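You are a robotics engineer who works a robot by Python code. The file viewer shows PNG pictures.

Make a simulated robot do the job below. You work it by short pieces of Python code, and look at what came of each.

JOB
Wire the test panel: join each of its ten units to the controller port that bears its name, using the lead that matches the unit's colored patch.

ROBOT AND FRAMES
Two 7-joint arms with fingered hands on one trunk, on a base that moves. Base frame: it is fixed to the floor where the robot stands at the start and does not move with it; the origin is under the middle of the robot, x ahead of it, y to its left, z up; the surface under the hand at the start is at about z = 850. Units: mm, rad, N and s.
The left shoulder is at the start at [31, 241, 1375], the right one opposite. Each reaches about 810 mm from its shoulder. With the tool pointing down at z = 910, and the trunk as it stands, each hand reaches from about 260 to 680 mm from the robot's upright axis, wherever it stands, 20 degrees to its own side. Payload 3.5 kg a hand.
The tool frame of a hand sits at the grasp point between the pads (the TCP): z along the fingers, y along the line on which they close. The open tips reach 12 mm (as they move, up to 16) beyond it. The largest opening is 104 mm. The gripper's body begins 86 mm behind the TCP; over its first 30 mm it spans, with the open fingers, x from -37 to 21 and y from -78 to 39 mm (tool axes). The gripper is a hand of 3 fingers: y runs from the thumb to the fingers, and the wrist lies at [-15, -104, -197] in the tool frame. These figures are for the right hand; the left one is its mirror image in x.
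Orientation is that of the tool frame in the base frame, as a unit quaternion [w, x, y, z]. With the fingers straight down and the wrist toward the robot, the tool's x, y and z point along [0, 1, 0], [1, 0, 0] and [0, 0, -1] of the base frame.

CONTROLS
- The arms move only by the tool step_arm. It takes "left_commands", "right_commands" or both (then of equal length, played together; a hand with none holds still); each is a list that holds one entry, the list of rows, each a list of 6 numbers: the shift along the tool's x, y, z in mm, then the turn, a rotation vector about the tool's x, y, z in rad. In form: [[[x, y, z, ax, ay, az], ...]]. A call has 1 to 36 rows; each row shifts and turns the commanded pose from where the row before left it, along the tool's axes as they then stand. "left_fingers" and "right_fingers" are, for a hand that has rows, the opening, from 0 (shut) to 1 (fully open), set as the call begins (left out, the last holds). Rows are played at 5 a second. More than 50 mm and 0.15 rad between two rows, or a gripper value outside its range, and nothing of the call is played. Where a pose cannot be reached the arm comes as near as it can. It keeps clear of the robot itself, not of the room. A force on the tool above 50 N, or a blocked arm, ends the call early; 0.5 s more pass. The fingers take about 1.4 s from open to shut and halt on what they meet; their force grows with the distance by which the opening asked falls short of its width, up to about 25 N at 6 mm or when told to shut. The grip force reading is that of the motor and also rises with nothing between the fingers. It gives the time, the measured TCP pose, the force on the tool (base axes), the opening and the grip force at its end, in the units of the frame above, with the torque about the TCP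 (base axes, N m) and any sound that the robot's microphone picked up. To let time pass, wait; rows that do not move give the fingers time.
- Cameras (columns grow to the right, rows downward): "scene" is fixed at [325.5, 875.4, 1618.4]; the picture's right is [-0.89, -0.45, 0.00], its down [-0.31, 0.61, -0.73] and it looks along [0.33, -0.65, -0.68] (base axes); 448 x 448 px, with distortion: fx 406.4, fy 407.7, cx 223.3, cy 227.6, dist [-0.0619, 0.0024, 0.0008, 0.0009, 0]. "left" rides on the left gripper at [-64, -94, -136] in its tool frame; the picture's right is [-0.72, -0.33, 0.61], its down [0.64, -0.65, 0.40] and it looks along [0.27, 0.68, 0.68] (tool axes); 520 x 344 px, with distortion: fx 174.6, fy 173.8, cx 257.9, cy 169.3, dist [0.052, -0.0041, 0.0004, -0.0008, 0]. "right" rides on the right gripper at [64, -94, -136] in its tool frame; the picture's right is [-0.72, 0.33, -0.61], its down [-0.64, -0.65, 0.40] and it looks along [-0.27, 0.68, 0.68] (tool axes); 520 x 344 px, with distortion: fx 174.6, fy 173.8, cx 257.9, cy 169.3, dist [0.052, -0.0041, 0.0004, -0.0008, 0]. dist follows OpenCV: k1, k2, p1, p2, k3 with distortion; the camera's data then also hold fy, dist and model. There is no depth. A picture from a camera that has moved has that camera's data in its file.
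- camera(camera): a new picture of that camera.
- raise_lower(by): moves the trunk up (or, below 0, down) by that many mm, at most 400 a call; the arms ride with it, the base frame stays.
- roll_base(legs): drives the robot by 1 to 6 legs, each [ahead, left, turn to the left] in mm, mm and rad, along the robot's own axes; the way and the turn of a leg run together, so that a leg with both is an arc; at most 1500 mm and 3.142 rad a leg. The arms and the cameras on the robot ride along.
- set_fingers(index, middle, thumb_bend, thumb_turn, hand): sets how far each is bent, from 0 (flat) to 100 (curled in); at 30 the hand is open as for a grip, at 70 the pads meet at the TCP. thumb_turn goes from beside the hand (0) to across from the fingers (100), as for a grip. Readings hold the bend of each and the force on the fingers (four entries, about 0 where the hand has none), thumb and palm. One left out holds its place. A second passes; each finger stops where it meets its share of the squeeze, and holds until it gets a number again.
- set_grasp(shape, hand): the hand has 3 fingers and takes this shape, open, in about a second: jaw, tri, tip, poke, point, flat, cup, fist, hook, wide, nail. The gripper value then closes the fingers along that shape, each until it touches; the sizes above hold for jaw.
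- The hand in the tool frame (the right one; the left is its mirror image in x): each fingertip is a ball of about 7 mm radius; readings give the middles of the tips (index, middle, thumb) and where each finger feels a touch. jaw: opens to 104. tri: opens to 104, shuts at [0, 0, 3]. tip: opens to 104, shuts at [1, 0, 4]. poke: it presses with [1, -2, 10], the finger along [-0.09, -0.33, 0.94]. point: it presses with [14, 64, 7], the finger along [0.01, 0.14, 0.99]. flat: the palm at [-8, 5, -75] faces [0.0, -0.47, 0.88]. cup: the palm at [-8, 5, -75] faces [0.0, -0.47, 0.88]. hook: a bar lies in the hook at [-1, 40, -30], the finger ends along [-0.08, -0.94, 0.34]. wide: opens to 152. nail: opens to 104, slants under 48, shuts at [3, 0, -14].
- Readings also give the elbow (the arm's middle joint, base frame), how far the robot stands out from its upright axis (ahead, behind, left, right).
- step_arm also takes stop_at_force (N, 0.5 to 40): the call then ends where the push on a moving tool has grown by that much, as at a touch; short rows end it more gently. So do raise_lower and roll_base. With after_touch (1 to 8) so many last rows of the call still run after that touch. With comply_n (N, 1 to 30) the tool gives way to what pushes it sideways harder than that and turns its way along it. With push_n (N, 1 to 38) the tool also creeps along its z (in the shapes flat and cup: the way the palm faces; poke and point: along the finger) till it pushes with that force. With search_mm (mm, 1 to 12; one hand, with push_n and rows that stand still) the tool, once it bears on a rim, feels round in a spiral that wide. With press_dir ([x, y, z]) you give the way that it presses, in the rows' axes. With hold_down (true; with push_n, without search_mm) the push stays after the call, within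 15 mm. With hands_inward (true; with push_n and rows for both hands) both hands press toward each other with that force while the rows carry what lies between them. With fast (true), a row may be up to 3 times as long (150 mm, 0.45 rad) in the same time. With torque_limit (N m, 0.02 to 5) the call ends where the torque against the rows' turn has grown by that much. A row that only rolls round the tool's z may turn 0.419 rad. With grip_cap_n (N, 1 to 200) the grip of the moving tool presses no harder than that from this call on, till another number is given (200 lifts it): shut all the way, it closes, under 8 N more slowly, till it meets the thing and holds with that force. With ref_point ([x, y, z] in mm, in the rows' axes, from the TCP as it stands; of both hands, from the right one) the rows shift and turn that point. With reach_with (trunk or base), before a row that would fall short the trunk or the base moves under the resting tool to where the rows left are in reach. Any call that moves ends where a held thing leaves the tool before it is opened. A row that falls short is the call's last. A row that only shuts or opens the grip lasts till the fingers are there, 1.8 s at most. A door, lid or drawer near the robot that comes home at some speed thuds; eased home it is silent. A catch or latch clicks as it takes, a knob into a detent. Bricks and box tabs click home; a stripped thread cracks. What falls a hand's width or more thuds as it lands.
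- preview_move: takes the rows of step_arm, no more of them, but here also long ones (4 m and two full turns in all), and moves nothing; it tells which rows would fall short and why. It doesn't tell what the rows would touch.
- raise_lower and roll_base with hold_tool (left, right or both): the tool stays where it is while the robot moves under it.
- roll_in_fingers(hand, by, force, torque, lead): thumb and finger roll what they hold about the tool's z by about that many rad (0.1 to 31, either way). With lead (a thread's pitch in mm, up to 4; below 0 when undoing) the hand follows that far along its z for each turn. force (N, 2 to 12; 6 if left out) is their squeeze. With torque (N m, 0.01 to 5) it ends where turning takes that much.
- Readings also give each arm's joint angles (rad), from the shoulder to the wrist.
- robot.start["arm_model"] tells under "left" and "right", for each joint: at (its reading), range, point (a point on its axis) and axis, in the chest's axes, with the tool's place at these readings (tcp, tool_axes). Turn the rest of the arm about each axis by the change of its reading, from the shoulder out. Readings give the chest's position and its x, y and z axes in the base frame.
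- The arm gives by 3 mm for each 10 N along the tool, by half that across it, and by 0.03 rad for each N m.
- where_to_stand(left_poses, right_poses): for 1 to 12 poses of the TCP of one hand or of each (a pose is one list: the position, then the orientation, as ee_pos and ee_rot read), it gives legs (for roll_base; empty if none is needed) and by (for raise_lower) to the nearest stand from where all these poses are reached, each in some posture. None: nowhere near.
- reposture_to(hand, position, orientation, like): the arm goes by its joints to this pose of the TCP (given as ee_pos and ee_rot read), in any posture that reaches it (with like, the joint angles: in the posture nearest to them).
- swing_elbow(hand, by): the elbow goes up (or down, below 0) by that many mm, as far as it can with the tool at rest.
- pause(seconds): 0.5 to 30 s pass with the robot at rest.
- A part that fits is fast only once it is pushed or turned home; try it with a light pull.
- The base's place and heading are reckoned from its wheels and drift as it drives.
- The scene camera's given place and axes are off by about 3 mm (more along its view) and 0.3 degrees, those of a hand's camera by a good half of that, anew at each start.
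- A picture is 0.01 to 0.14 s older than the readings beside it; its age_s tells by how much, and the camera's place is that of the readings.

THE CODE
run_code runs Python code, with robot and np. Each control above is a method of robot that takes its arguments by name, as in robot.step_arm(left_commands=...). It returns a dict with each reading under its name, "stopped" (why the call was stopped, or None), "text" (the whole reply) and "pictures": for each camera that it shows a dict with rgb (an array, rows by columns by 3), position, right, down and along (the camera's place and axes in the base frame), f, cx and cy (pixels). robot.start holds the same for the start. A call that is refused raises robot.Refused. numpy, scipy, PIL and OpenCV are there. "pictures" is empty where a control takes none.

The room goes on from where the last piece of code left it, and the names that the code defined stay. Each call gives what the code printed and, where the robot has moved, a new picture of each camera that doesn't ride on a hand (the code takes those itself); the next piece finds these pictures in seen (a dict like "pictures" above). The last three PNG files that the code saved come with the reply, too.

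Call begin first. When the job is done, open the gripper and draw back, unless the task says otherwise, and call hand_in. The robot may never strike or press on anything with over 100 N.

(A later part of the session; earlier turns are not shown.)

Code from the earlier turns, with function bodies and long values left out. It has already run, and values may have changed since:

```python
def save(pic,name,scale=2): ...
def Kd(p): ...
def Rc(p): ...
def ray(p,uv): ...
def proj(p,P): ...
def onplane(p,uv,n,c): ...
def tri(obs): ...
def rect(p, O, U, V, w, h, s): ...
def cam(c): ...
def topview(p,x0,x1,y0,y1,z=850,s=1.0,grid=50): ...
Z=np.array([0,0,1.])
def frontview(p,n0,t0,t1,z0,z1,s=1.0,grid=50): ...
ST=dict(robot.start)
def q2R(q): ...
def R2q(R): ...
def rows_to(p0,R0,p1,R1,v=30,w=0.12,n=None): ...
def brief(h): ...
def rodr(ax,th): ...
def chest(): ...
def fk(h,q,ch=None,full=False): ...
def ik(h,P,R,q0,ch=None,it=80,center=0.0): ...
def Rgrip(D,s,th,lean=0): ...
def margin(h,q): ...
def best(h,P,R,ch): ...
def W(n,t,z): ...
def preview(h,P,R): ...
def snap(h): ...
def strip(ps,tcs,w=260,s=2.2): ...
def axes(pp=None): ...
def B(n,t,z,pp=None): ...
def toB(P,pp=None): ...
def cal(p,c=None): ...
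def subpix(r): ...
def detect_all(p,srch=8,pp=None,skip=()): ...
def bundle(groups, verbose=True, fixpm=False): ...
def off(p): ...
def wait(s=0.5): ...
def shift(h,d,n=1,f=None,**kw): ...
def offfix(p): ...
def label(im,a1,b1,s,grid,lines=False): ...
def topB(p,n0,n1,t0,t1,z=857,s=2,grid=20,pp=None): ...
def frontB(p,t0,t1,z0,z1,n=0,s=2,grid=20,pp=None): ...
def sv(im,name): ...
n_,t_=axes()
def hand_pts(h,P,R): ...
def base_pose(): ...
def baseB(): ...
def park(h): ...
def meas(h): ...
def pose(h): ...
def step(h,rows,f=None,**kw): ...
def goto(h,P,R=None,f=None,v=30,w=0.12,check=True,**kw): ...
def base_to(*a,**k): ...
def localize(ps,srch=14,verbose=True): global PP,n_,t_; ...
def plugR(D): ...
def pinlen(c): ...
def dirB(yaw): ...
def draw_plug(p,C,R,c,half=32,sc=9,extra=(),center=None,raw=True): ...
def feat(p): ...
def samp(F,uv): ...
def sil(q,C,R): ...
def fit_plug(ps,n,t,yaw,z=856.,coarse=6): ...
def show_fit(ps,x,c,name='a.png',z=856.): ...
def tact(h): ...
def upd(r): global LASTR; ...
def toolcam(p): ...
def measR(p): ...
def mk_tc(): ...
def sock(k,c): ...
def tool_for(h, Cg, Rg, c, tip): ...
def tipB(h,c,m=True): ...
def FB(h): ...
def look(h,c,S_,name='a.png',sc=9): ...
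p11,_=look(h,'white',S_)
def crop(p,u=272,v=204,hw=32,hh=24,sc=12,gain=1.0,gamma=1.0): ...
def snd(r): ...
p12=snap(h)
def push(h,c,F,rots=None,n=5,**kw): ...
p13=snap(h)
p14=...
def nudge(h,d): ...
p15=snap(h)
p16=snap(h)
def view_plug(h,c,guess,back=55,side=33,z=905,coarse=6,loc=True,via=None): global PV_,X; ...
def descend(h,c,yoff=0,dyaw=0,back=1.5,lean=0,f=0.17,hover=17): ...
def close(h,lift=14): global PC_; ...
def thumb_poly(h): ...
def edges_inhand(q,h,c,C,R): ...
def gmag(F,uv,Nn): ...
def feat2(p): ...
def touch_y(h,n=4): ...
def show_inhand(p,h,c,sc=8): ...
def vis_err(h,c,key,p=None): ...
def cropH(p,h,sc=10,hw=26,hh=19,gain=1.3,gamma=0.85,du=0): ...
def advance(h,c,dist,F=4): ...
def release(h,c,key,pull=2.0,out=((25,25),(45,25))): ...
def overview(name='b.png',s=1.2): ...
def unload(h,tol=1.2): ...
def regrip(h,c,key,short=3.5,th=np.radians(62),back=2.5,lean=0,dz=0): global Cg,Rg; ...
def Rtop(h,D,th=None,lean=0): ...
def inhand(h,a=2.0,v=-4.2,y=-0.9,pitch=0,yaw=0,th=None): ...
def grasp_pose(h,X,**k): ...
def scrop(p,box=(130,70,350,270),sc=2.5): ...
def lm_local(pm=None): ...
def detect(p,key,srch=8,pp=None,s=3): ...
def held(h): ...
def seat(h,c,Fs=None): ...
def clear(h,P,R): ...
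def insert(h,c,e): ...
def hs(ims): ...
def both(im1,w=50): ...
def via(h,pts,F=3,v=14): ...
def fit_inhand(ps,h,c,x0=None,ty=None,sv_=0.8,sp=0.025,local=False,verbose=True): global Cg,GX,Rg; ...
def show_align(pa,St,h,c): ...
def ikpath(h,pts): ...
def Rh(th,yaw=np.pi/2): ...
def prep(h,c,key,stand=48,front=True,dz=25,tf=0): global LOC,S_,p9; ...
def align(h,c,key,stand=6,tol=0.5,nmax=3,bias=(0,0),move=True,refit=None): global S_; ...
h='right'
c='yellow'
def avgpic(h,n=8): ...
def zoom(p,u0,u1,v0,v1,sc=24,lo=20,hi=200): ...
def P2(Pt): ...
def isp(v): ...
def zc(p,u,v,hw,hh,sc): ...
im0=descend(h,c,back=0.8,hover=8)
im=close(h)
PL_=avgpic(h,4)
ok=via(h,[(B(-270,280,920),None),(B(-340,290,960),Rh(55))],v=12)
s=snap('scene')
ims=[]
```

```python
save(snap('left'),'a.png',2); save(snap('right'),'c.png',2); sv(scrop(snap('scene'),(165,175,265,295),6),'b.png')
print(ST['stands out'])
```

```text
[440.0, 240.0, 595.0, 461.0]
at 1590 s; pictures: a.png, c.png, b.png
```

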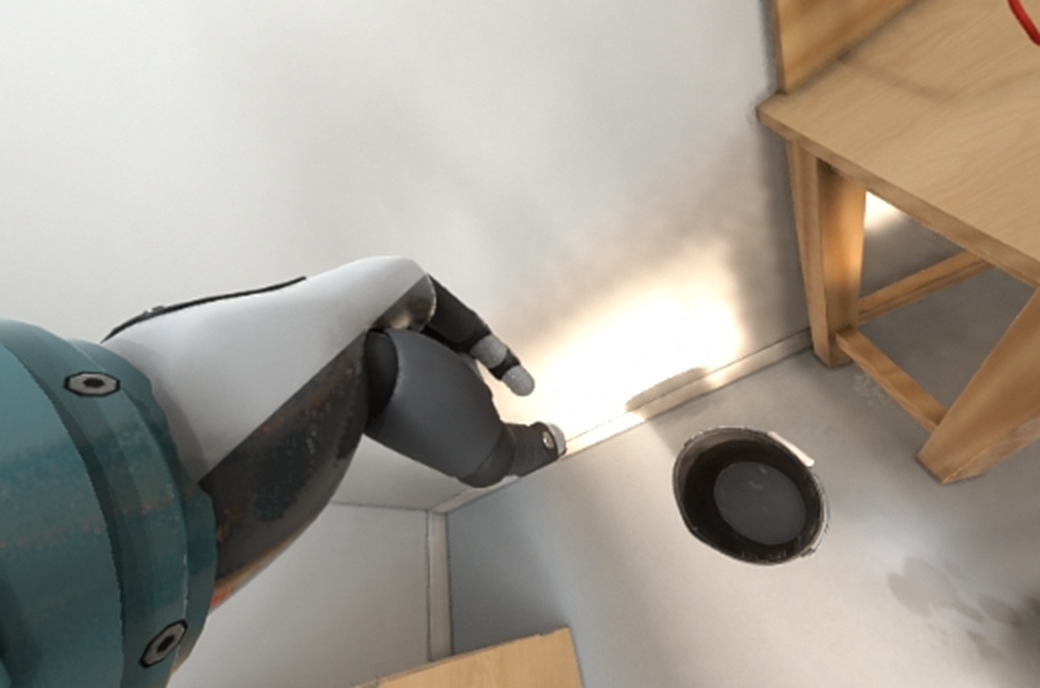

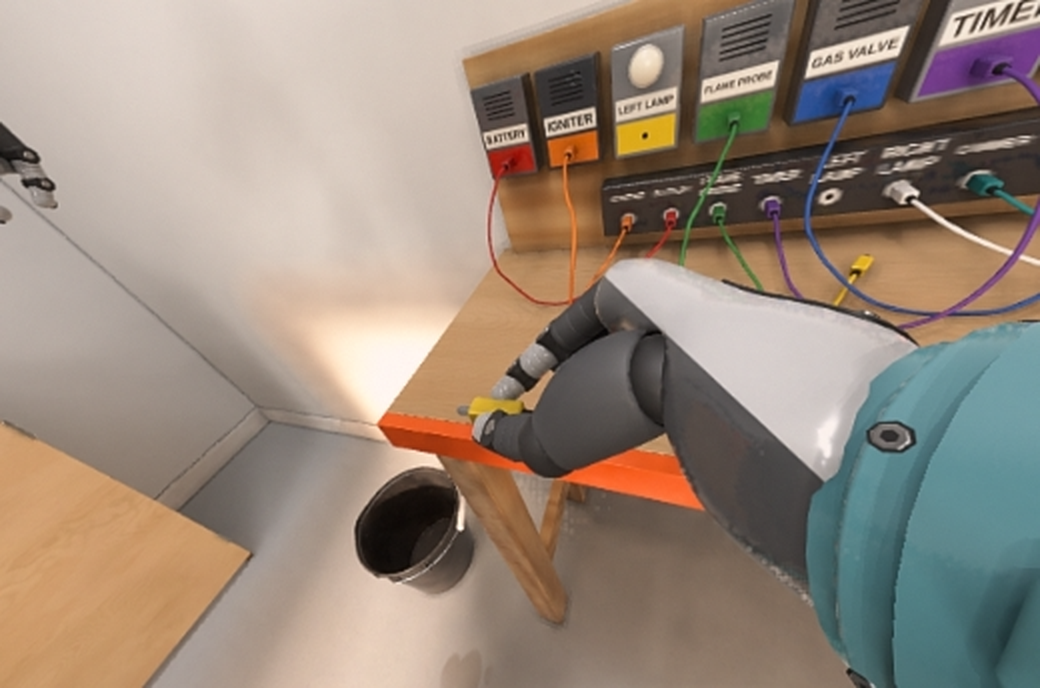

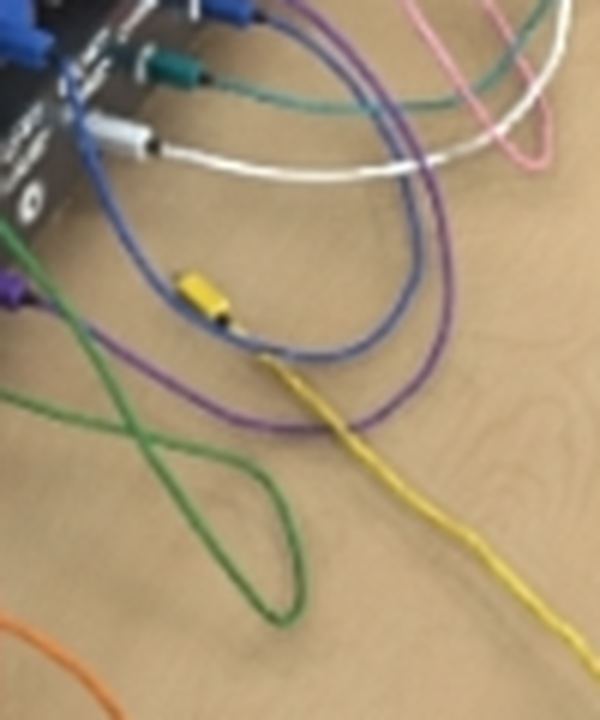

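```python
pl_=cal(snap('left')); pr_=cal(snap('right'))
o1,d1=np.array(pl_['position']),ray(pl_,np.array([568/2,628/2])); o2,d2=np.array(pr_['position']),ray(pr_,np.array([250/2,553/2]))
A=np.stack([d1,-d2],1); s_,*_=np.linalg.lstsq(A,o2-o1,rcond=None); P1=o1+d1*s_[0]; P2_=o2+d2*s_[1]
print(np.round(toB(P1)),np.round(toB(P2_)))
zt=(P1[2]+P2_[2])/2
for uv in((250,553),(145,686),(0,422)):
    d=ray(pr_,np.array(uv)/2); print(np.round(toB(o2+d*(zt-o2[2])/d[2])))
```

```text
[-436. 1497.   27.] [-433. 1496.   27.]
[-433. 1496.   27.]
[-752. 1487.   27.]
[-249. 4134.   27.]
at 1590 s; pictures: none, as the robot has not moved
```

```python
ims=[]
for tb,nb in ((450,-775),(510,-790)):
    r=base_to(tb,nb,stop_at_force=2.5); print(np.round(toB(pose(h)[0])),FB(h),held(h),snd(r))
    ims.append(scrop(snap('scene'),(165,175,265,295),5))
    if r['stopped']: break
sv(hs(ims),'b.png')
```

```text
base [-7.71461e+02  4.46777e+02 -7.00000e-03] None
[-468.  317.  999.] [-0.4  0.   0.9] True []
base [-7.94410e+02  5.05847e+02 -4.00000e-03] None
[-487.  376. 1000.] [ 0.5  0.  -0.1] True []
at 1595 s; pictures: scene, b.png
```

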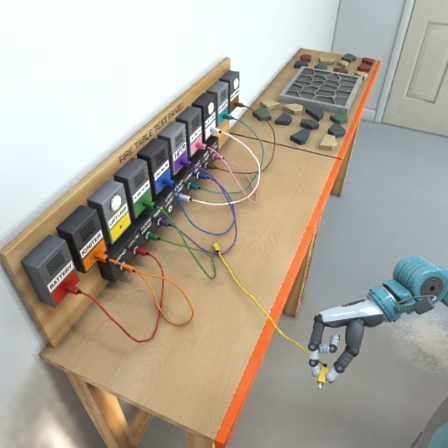

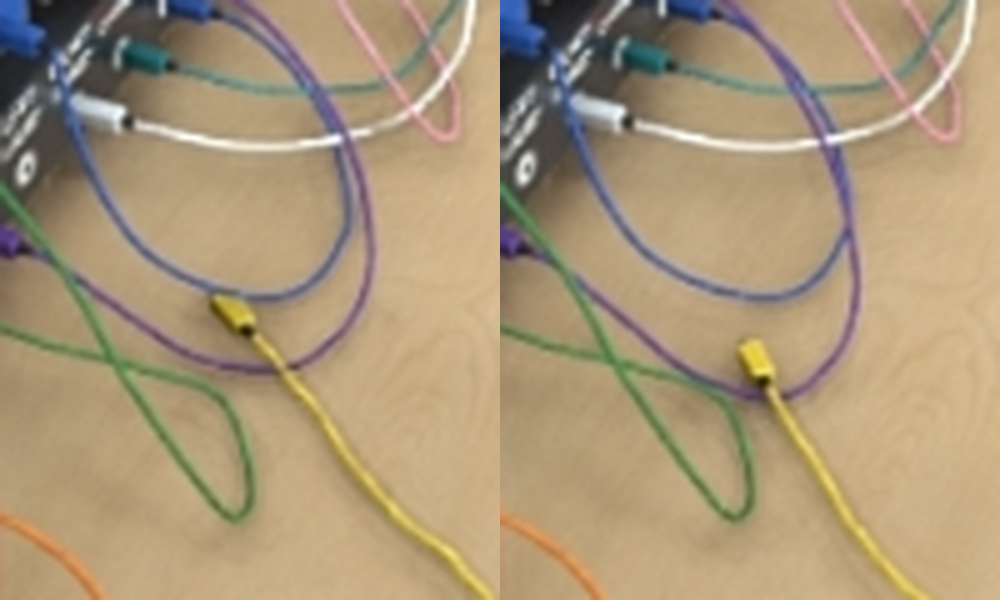

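```python
ims=[]
for P,R in ((B(-430,340,1110),Rh(60)),(B(-400,330,1200),Rh(70)),(B(-385,335,1260),Rh(80))):
    ok=via(h,[(P,R)],F=2.5,v=10); print(ok,np.round(toB(pose(h)[0])),FB(h),held(h),snd(LASTR))
    ims.append(scrop(snap('scene'),(165,175,265,295),4))
    if not ok: break
sv(hs(ims),'b.png')
```

```text
True [-430.  341. 1110.] [-0.2 -0.2 -0.7] True []
True [-400.  331. 1200.] [ 0.1  0.6 -0.3] True []
True [-385.  335. 1260.] [-0.5 -0.  -0.3] True []
at 1610 s; pictures: scene, b.png
```

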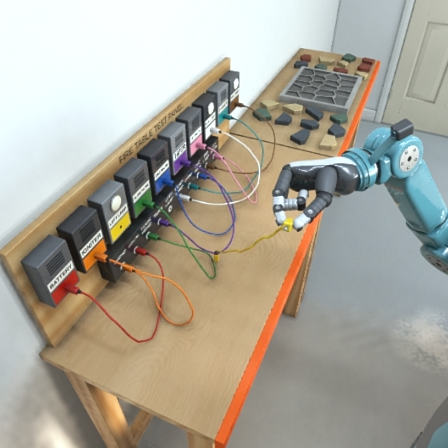

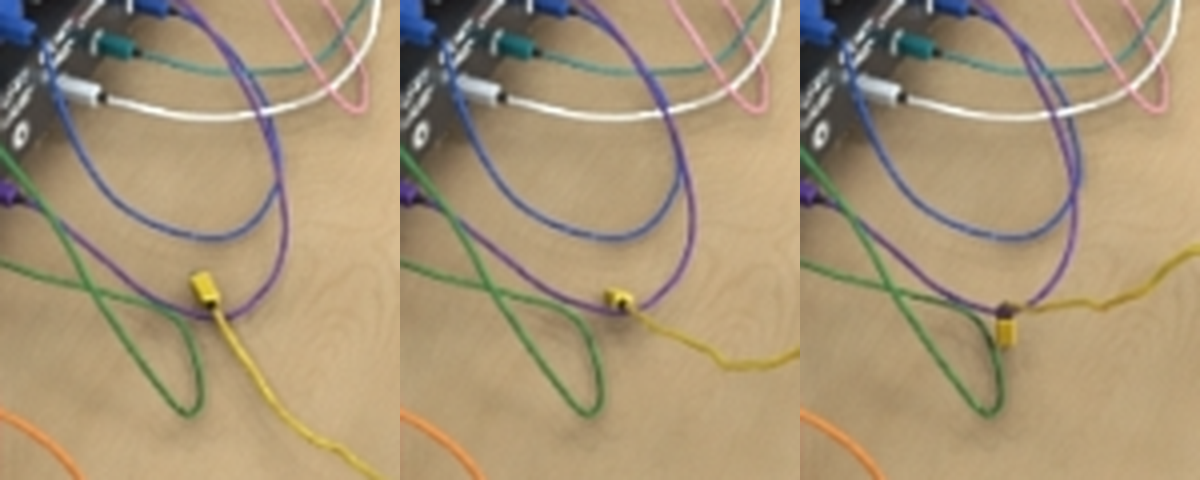

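```python
p=snap(h); save(p,'a.png',2); s=snap('scene'); sv(scrop(s,(190,225,250,285),14),'b.png')
```

```text
at 1610 s; pictures: a.png, b.png
```

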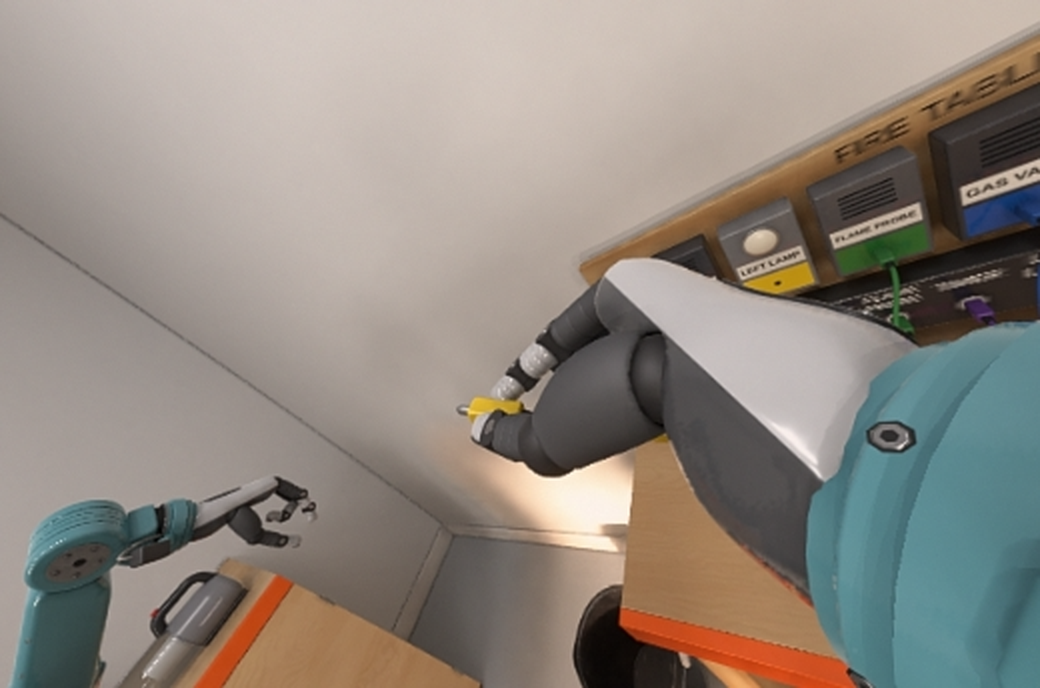

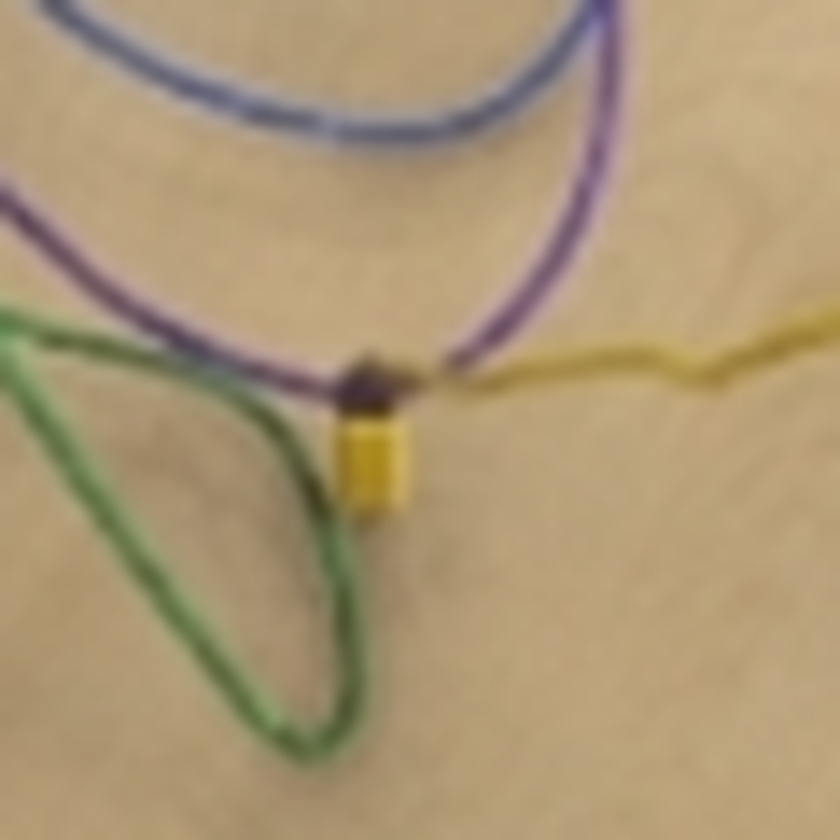

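```python
q=cal(s); d=ray(q,np.array([216.6,258.2])); o=np.array(q['position']); Ph=pose(h)[0]
for z in (865,880,900,920,940):
    P=o+d*(z-o[2])/d[2]; print(np.round(toB(P)),round(np.linalg.norm(P-Ph)))
for nm,uv in(('blue apex',(190+400/14,225+135/14)),('green apex',(190+310/14,225+750/14)),('purple port',(160.5,221.5))):
    d=ray(q,np.array(uv))
    print(nm,[np.round(toB(o+d*(z-o[2])/d[2])) for z in (860,885,910)])
```

```text
[-175.   87.  865.] 512
[-180.  100.  880.] 492
[-187.  117.  900.] 465
[-194.  134.  920.] 439
[-201.  151.  940.] 413
blue apex [array([-147.,    2.,  860.]), array([-156.,   26.,  885.]), array([-166.,   50.,  910.])]
green apex [array([-187.,  148.,  860.]), array([-196.,  168.,  885.]), array([-204.,  187.,  910.])]
purple port [array([ 23.,  11., 860.]), array([  8.,  34., 885.]), array([ -7.,  58., 910.])]
at 1610 s; pictures: none, as the robot has not moved
```

```python
ok=via(h,[(B(-290,270,1330),Rh(95))],F=2.5,v=10); print(ok,FB(h),held(h))
s1=snap('scene')
r=base_to(380,-700,hold_tool='right'); print(np.round(toB(pose(h)[0])),FB(h),held(h))
ikpath(h,[(B(-200,200,1375),Rh(100)),(B(-170,130,1420),Rh(100)),(B(-170,90,1455),Rh(100)),(B(-250,200,1470),Rh(100))])
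s2=snap('scene')
sv(hs([scrop(s_,(165,175,265,295),5) for s_ in(s1,s2)]),'b.png')
```

```text
True [ 0.2  0.1 -0.9] True
base [-6.95974e+02  3.84474e+02 -4.00000e-03] None
[-286.  272. 1328.] [ 0.2 -0.5  0.3] True
[-200.  200. 1375.] 0.0 0.0 margin 0.56 4 elbow [-468.  -30. 1102.]
[-170.  130. 1420.] 0.0 0.0 margin 0.87 4 elbow [-444.  -43. 1149.]
[-170.   90. 1455.] 0.0 0.0 margin 0.78 6 elbow [-436.  -53. 1182.]
[-250.  200. 1470.] 0.0 0.0 margin 0.48 4 elbow [-449.  -59. 1166.]
at 1621 s; pictures: scene, b.png
```

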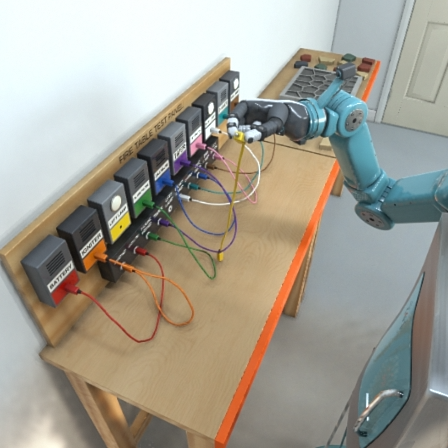

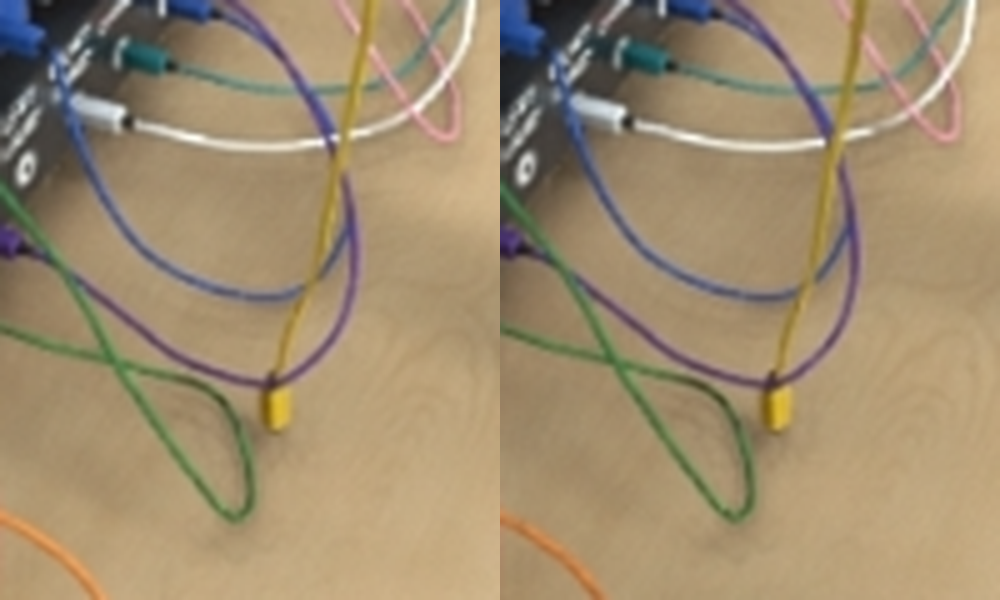

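```python
ims=[]
for P in (B(-200,200,1375),B(-165,130,1405),B(-160,80,1440)):
    ok=via(h,[(P,Rh(100))],F=2.5,v=10); wait(1); print(ok,np.round(toB(pose(h)[0])),FB(h),held(h),snd(LASTR))
    ims.append(scrop(snap('scene'),(165,165,265,285),4))
    if not ok: break
sv(hs(ims),'b.png')
```

```text
True [-201.  199. 1376.] [-0.2  0.1 -0.4] True []
True [-165.  129. 1405.] [ 0.  -0.1 -0.1] True []
True [-160.   81. 1440.] [-0.1  0.1 -0.2] True []
at 1637 s; pictures: scene, b.png
```

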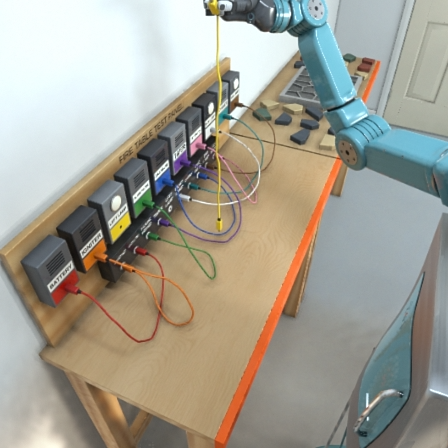

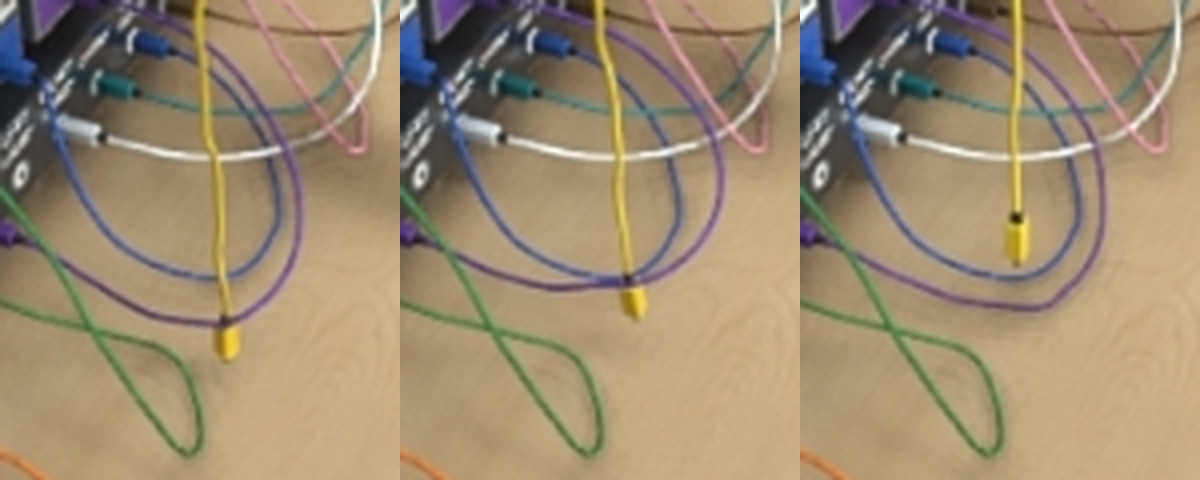

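```python
ok=via(h,[(B(-170,85,1475),None),(B(-255,130,1475),None),(B(-275,300,1470),None)],F=2.5,v=12); print(ok,FB(h),held(h))
r=base_to(533,-670,stop_at_force=4); print(np.round(toB(pose(h)[0])),FB(h),held(h))
goto(h,B(-250,470,1388),Rh(100),v=10,w=0.08); wait(4); s0=snap('scene'); wait(0.5); s1=snap('scene')
sv(hs([scrop(s_,(120,280,260,420),3) for s_ in(s0,s1)]),'b.png')
```

```text
True [-0.  -0.3  0.5] True
base [-6.72913e+02  5.35029e+02 -3.00000e-03] None
[-250.  453. 1472.] [-0.2  0.7 -0.2] True
at 1663 s; pictures: scene, b.png
```

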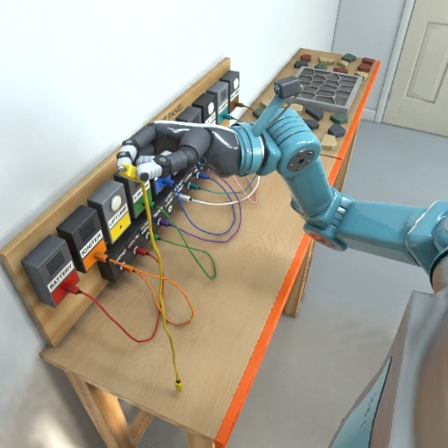

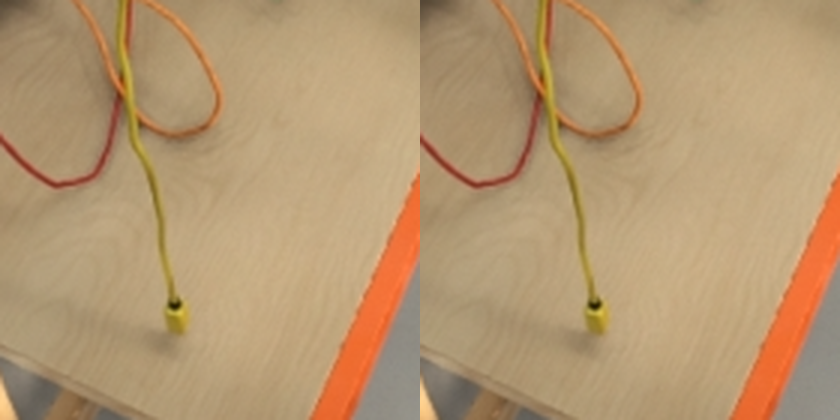

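```python
goto(h,B(-250,463,1355),None,v=8,w=0.08); s1=snap('scene')
goto(h,B(-250,425,1315),Rh(95),v=10,w=0.08); s2=snap('scene')
goto(h,B(-248,365,1250),Rh(85),v=12,w=0.08); s3=snap('scene')
print(FB(h),held(h))
sv(hs([scrop(s,(120,280,260,420),3) for s in (s1,s2,s3)]),'a.png')
```

```text
[-0.2 -0.4  0.3] True
at 1670 s; pictures: scene, a.png
```

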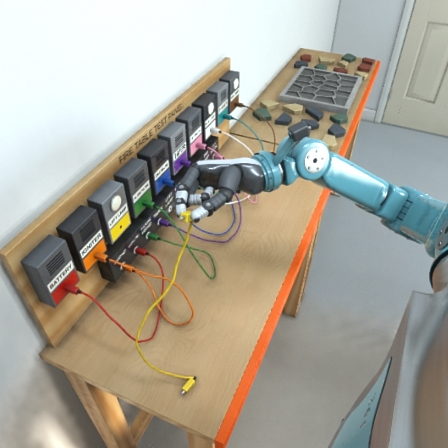

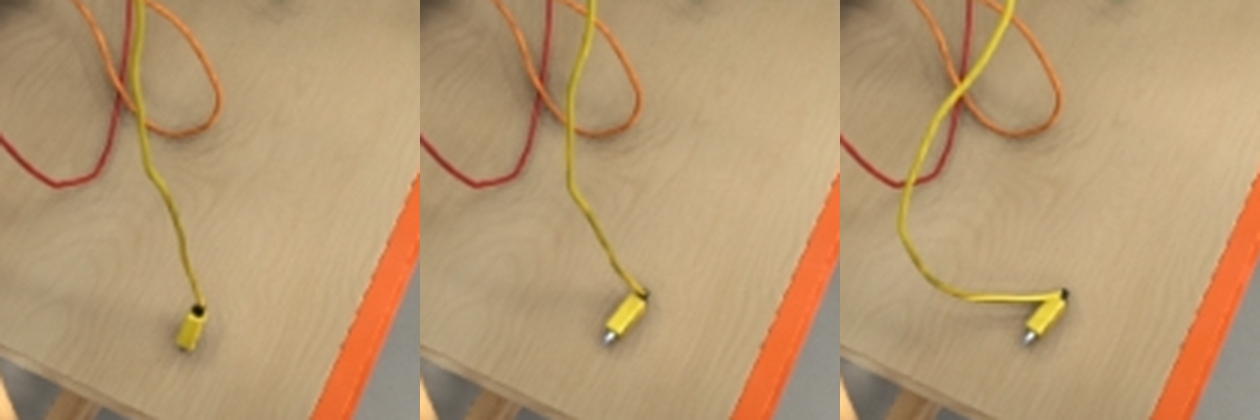

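```python
goto(h,B(-265,270,1190),Rh(75),v=12,w=0.08); s1=snap('scene')
goto(h,B(-265,220,1150),Rh(70),v=12,w=0.08); s2=snap('scene')
print(FB(h),held(h))
sv(hs([scrop(s,(110,200,290,420),3) for s in (s1,s2)]),'a.png')
```

```text
[-0.8 -0.5  0. ] True
at 1677 s; pictures: scene, a.png
```

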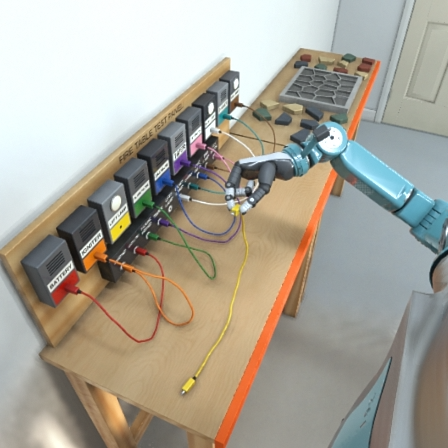

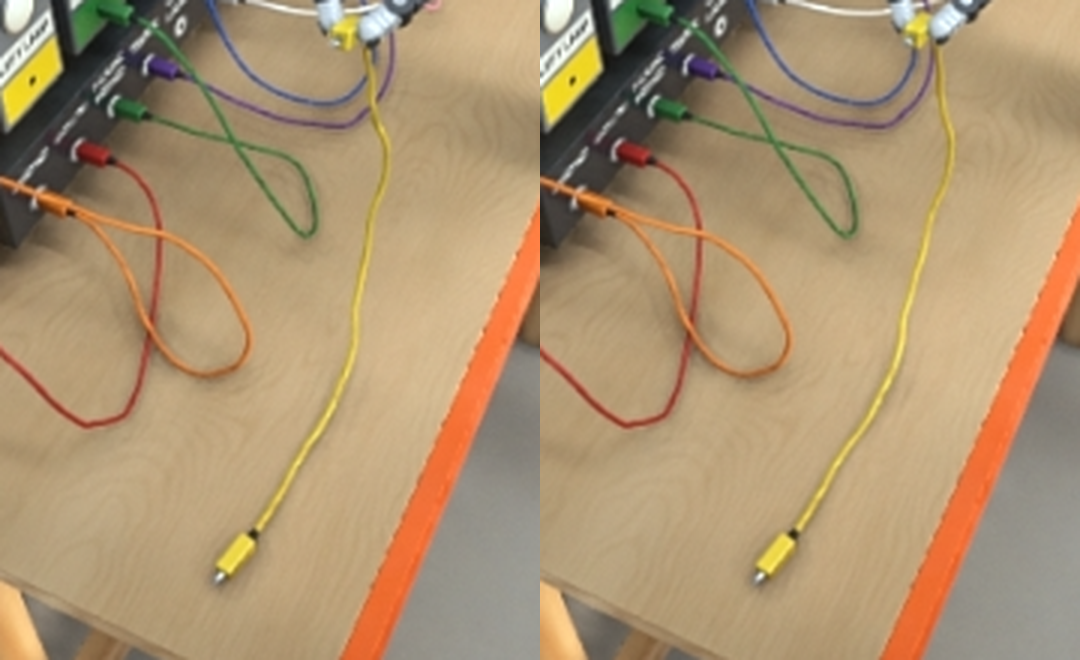

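```python
goto(h,B(-250,290,1150),Rh(70),v=14,w=0.08)
r=base_to(360,-620); print(np.round(toB(pose(h)[0])),FB(h),held(h))
sv(np.vstack([hs([zc(p_,278,205,24,18,8) for p_ in (p11,p12,p13)]),hs([zc(p_,278,205,24,18,8) for p_ in (p14,p15,p16)])]),'a.png')
```

```text
base [-6.15450e+02  3.62572e+02  5.00000e-03] None
[-195.  118. 1151.] [ 0.3 -0.6  0. ] True
at 1681 s; pictures: scene, a.png
```

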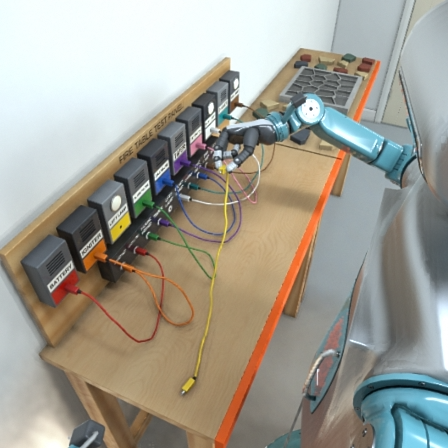

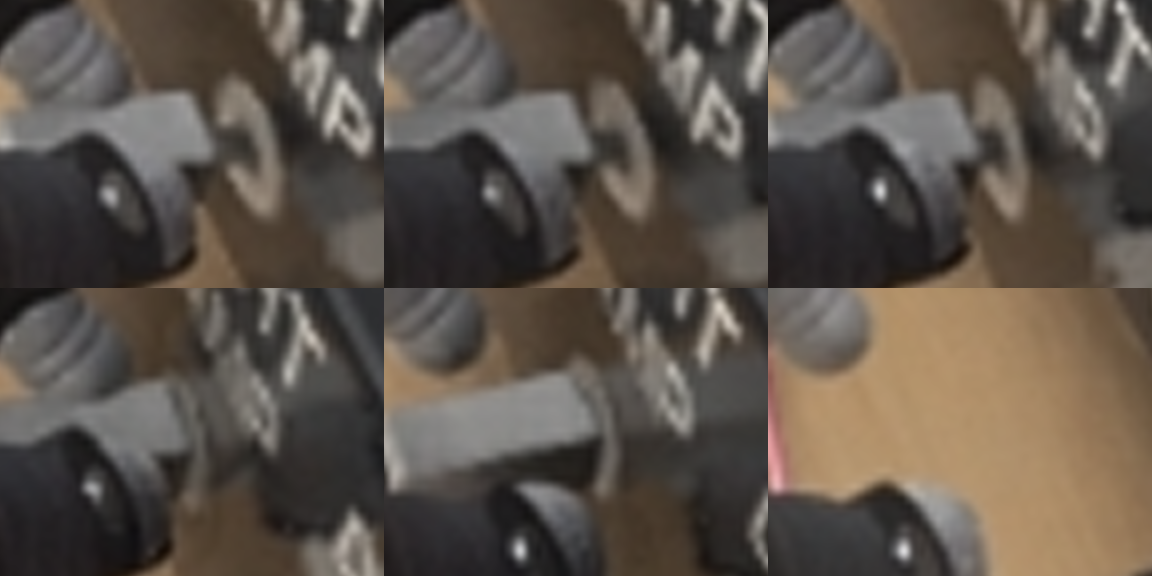

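```python
key=('P',c); LOC=[]
goto(h,B(-135,100,1085),Rtop(h,dirB(0.85)),v=20,stop_at_force=4); wait(); LOC.append(snap(h)); localize(LOC,srch=20)
goto(h,B(-95,96,1065),Rtop(h,n_),v=20,stop_at_force=4); wait(); LOC.append(snap(h)); localize(LOC,srch=14)
r=goto(h,B(-85,98,945),None,v=12,stop_at_force=4); wait(); LOC.append(snap(h))
print(np.round(toB(pose(h)[0])),FB(h),held(h)); tact(h)
save(LOC[-1],'a.png',2); sv(scrop(snap('scene'),(110,150,290,410),4),'b.png')
```

```text
PP [8.331955e+02 2.020633e+02 1.041000e-01] change [8.8970e-01 7.3421e+00 4.6000e-03] n det [5] cost 0.5
PP [8.334927e+02 2.021939e+02 1.063000e-01] change [0.2972 0.1306 0.0023] n det [5, 4] cost 0.6
[-84.  97. 944.] [0.1 0.3 0.1] True
 tips [1.8, 10.7, 3.8] [1.5, -10.0, 2.5] ff [9.0, 0.0, 0.0, 0.0, 9.0, 0.0] touch [[1.4, 7.2, 3.2], None, [1.1, -5.0, 3.7]]
at 1695 s; pictures: scene, a.png, b.png
```

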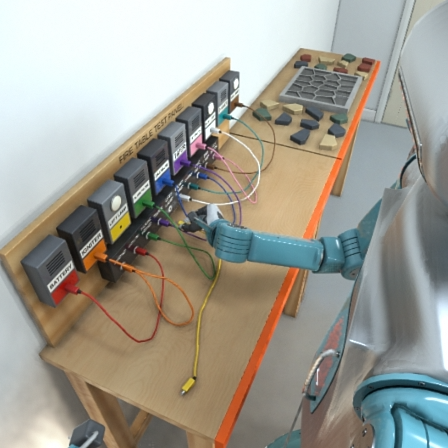

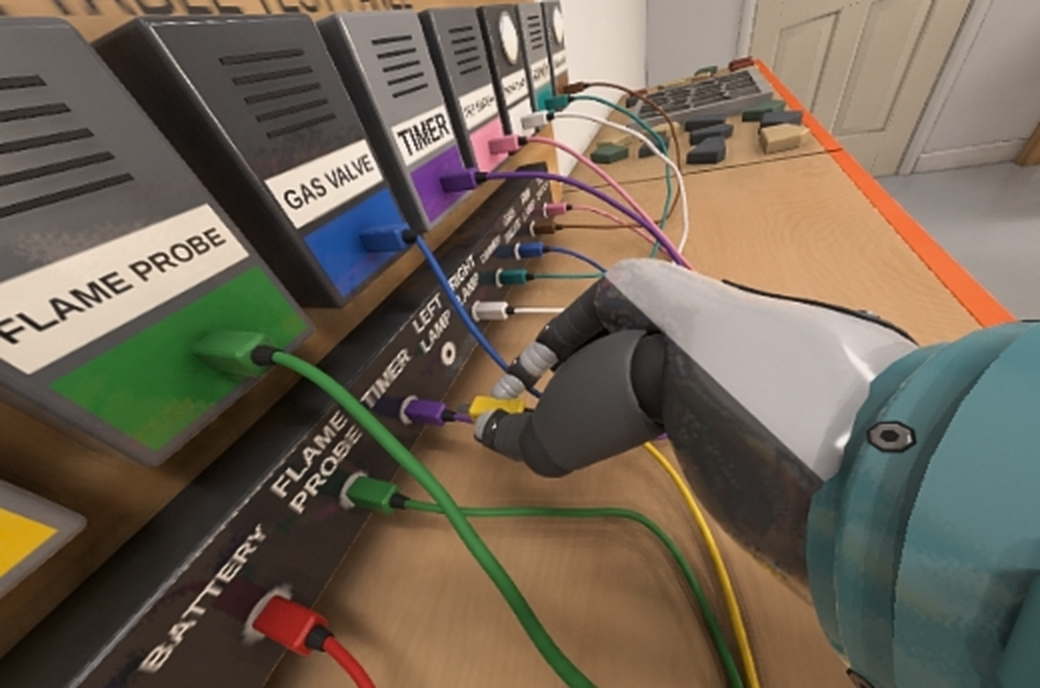

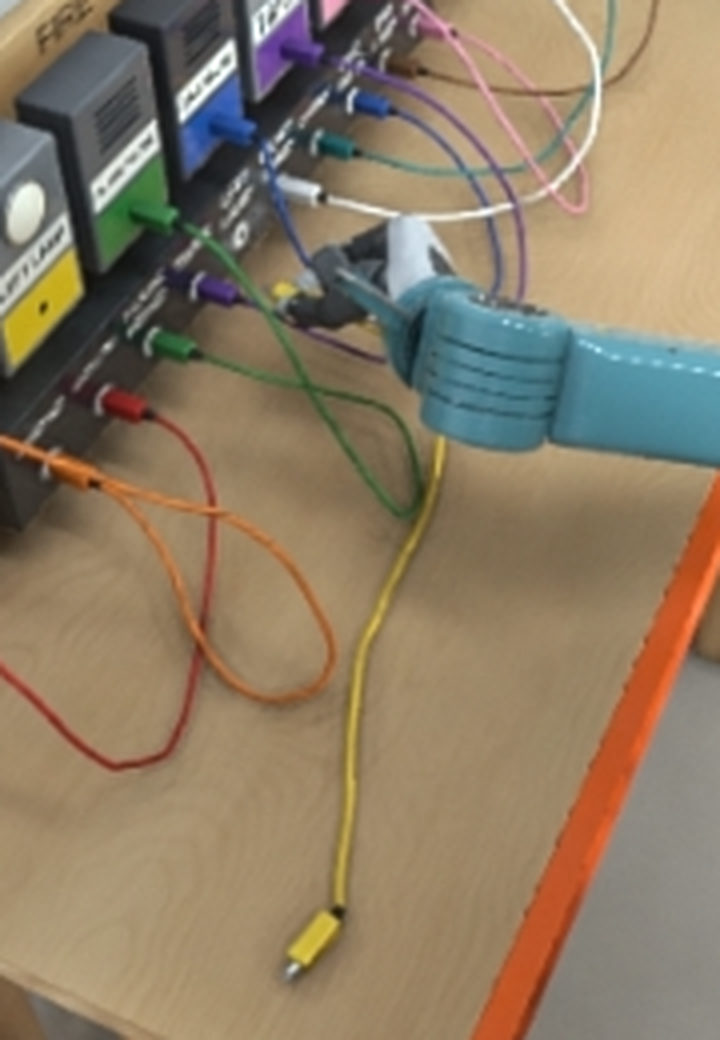

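```python
L=toB(sock(*key))
r=goto(h,B(-68,58,932),None,v=8,stop_at_force=4); wait(); LOC.append(snap(h)); print(np.round(toB(pose(h)[0])),FB(h)); tact(h)
r=goto(h,B(-66,L[1],L[2]+7),None,v=8,stop_at_force=4); ty=touch_y(h); p9=snap(h); p10=snap(h); LOC.append(p9); localize(LOC); print('touch',np.round(ty,1),FB(h)); tact(h)
fit_inhand([p9,p10],h,c,ty=ty); S_=sock(*key)
sv(show_inhand(p9,h,c,8),'c.png'); save(p9,'a.png',2)
```

```text
[-68.  57. 932.] [ 0.5  0.3 -0.4]
 tips [1.8, 10.7, 3.8] [1.5, -10.0, 2.5] ff [9.1, 0.0, 0.0, 0.0, 9.0, 0.0] touch [[1.7, 7.1, 4.0], None, [0.5, -5.2, 2.1]]
PP [8.334275e+02 2.028041e+02 1.040000e-01] change [-0.0652  0.6102 -0.0023] n det [5, 4, 8, 7, 7] cost 4.7
touch [0.9 1.1 3. ] [ 0.1  0.2 -0.2]
 tips [1.8, 10.7, 3.8] [1.5, -10.0, 2.5] ff [9.1, 0.1, 0.0, 0.0, 9.1, 0.0] touch [[1.7, 7.4, 2.9], None, [1.3, -4.9, 2.7]]
inhand a,v,y [ 0.2 -4.7  0.8] pitch,yaw deg [1.8 0.9] pts [34, 34]
at 1701 s; pictures: scene, c.png, a.png
```

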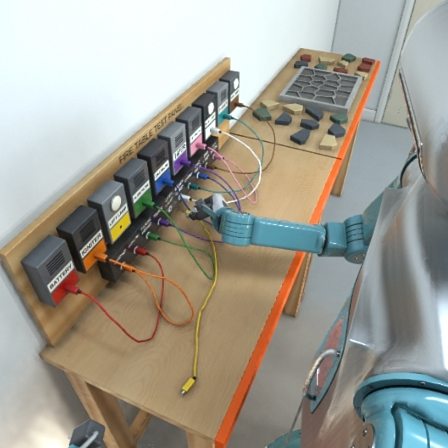

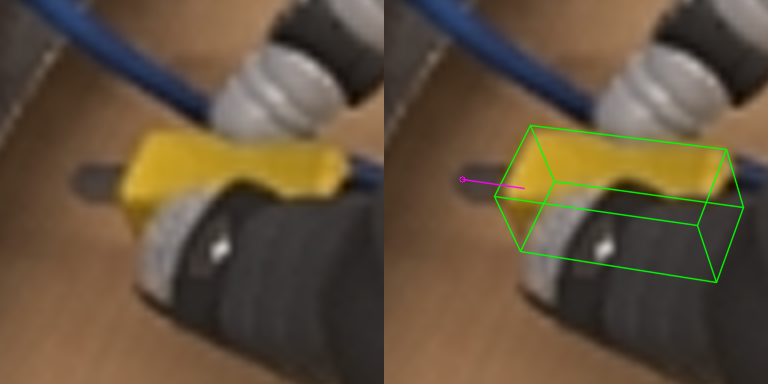

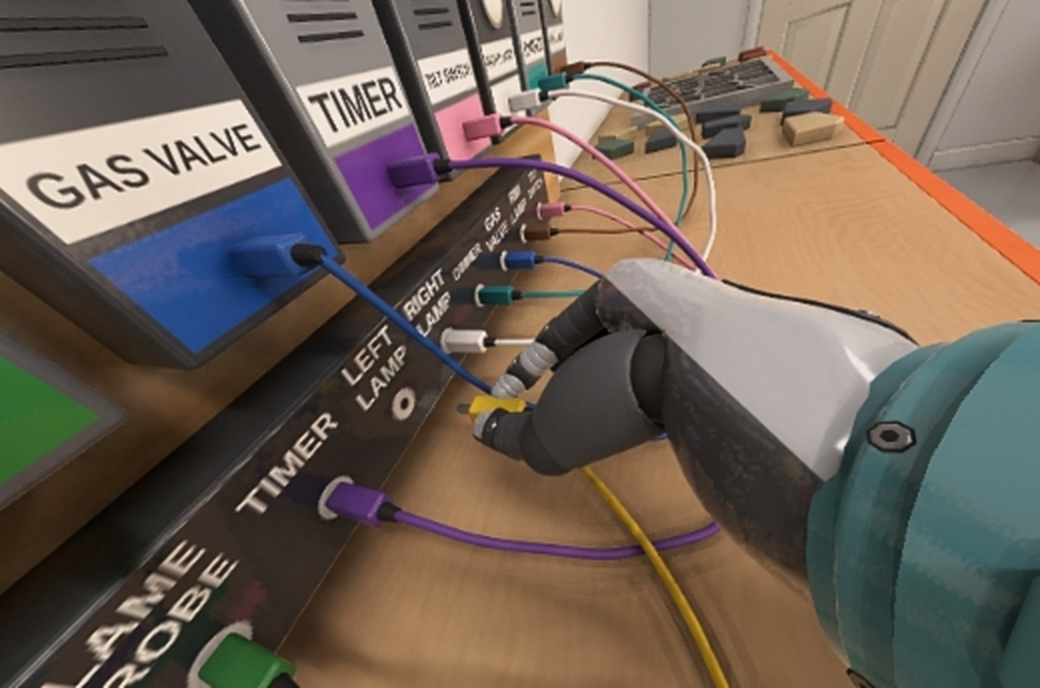

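```python
goto(h,B(-66,50,922),None,v=8,stop_at_force=3); q1=snap(h)
goto(h,B(-44,50,922),None,v=8,stop_at_force=3); q2=snap(h)
goto(h,B(-44,L[1],L[2]+7),None,v=8,stop_at_force=3); ty=touch_y(h); p9=snap(h); p10=snap(h); print(FB(h),ty); tact(h)
sv(hs([zc(p_,244,195,50,45,4) for p_ in(q1,q2,p9)]),'a.png')
fit_inhand([p9,p10],h,c,ty=ty); sv(show_inhand(p9,h,c,8),'c.png')
```

```text
[-0.2  0.3  0.2] [0.95 0.95 3.  ]
 tips [1.8, 10.7, 3.8] [1.5, -10.0, 2.5] ff [9.0, 0.0, 0.0, 0.1, 9.0, 0.1] touch [[0.1, 6.5, 2.8], None, [1.3, -5.4, 3.3]]
inhand a,v,y [-3.3 -5.   0.8] pitch,yaw deg [-1.2  0. ] pts [23, 23]
at 1707 s; pictures: scene, a.png, c.png
```

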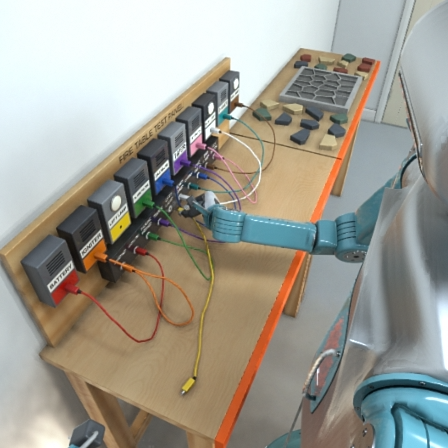

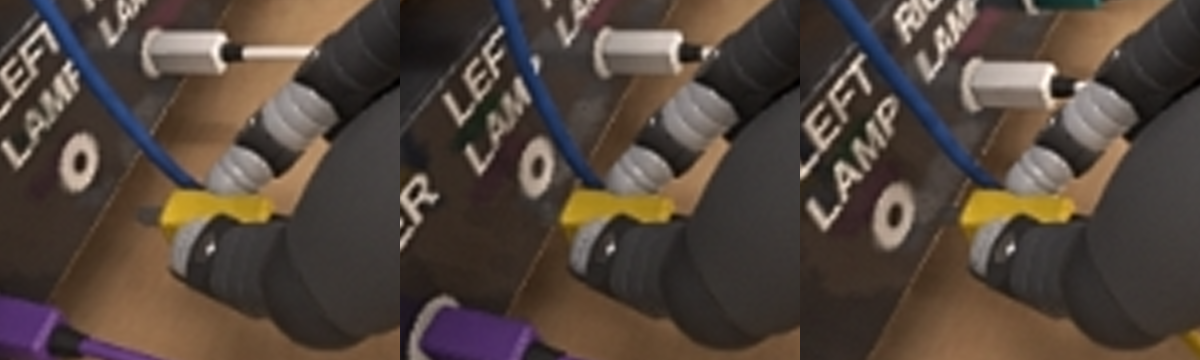

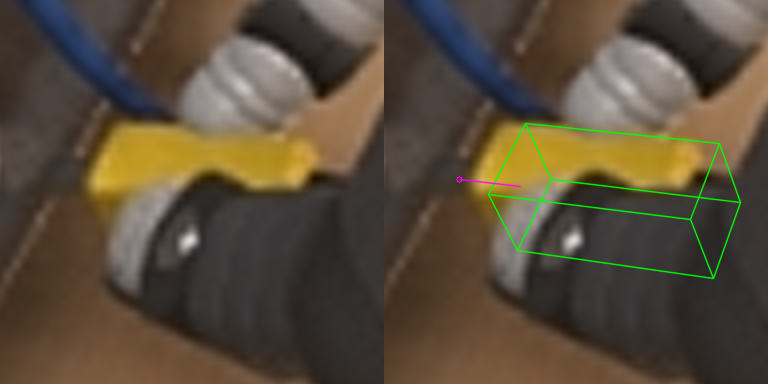

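```python
goto(h,B(-50,45,935),None,v=8,stop_at_force=3); goto(h,B(-52,88,940),None,v=8,stop_at_force=3); q0=snap(h)
goto(h,B(-36,88,940),None,v=8,stop_at_force=3); q1=snap(h)
goto(h,B(-36,55,935),None,v=8,stop_at_force=3); q2=snap(h)
print(FB(h)); tact(h)
sv(hs([zc(p_,244,185,50,55,4) for p_ in(q0,q1,q2)]),'a.png')
```

```text
[-0.4  0.3  0.1]
 tips [1.8, 10.7, 3.8] [1.5, -10.0, 2.5] ff [9.0, 0.0, 0.1, 0.0, 9.1, 0.1] touch [[0.8, 7.1, 2.6], None, [1.6, -5.1, 2.4]]
at 1714 s; pictures: scene, a.png
```

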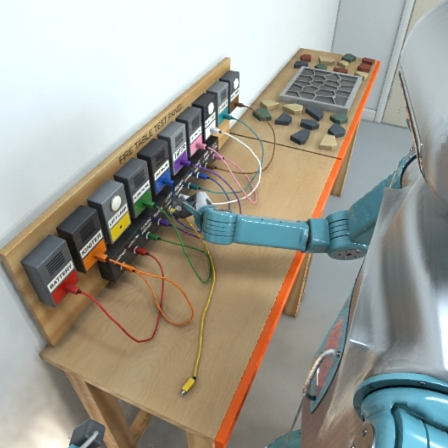

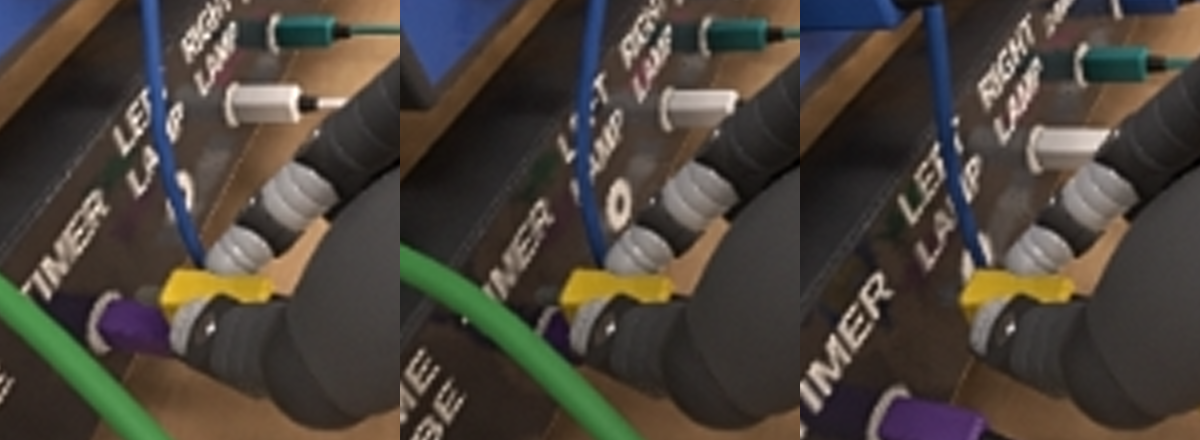

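```python
goto(h,B(-118,55,942),None,v=10,stop_at_force=3); q0=snap(h)
goto(h,B(-118,105,945),None,v=10,stop_at_force=3); q1=snap(h)
goto(h,B(-42,105,942),None,v=10,stop_at_force=3); q2=snap(h)
print(FB(h)); tact(h)
sv(hs([zc(p_,244,185,50,55,4) for p_ in(q0,q1,q2)]),'a.png')
```

```text
[0.6 0.  0. ]
 tips [1.8, 10.7, 3.8] [1.5, -10.0, 2.5] ff [9.8, 0.0, 0.1, 0.0, 9.6, 0.0] touch [[0.8, 6.6, 3.2], None, [0.8, -4.8, 2.6]]
at 1723 s; pictures: scene, a.png
```

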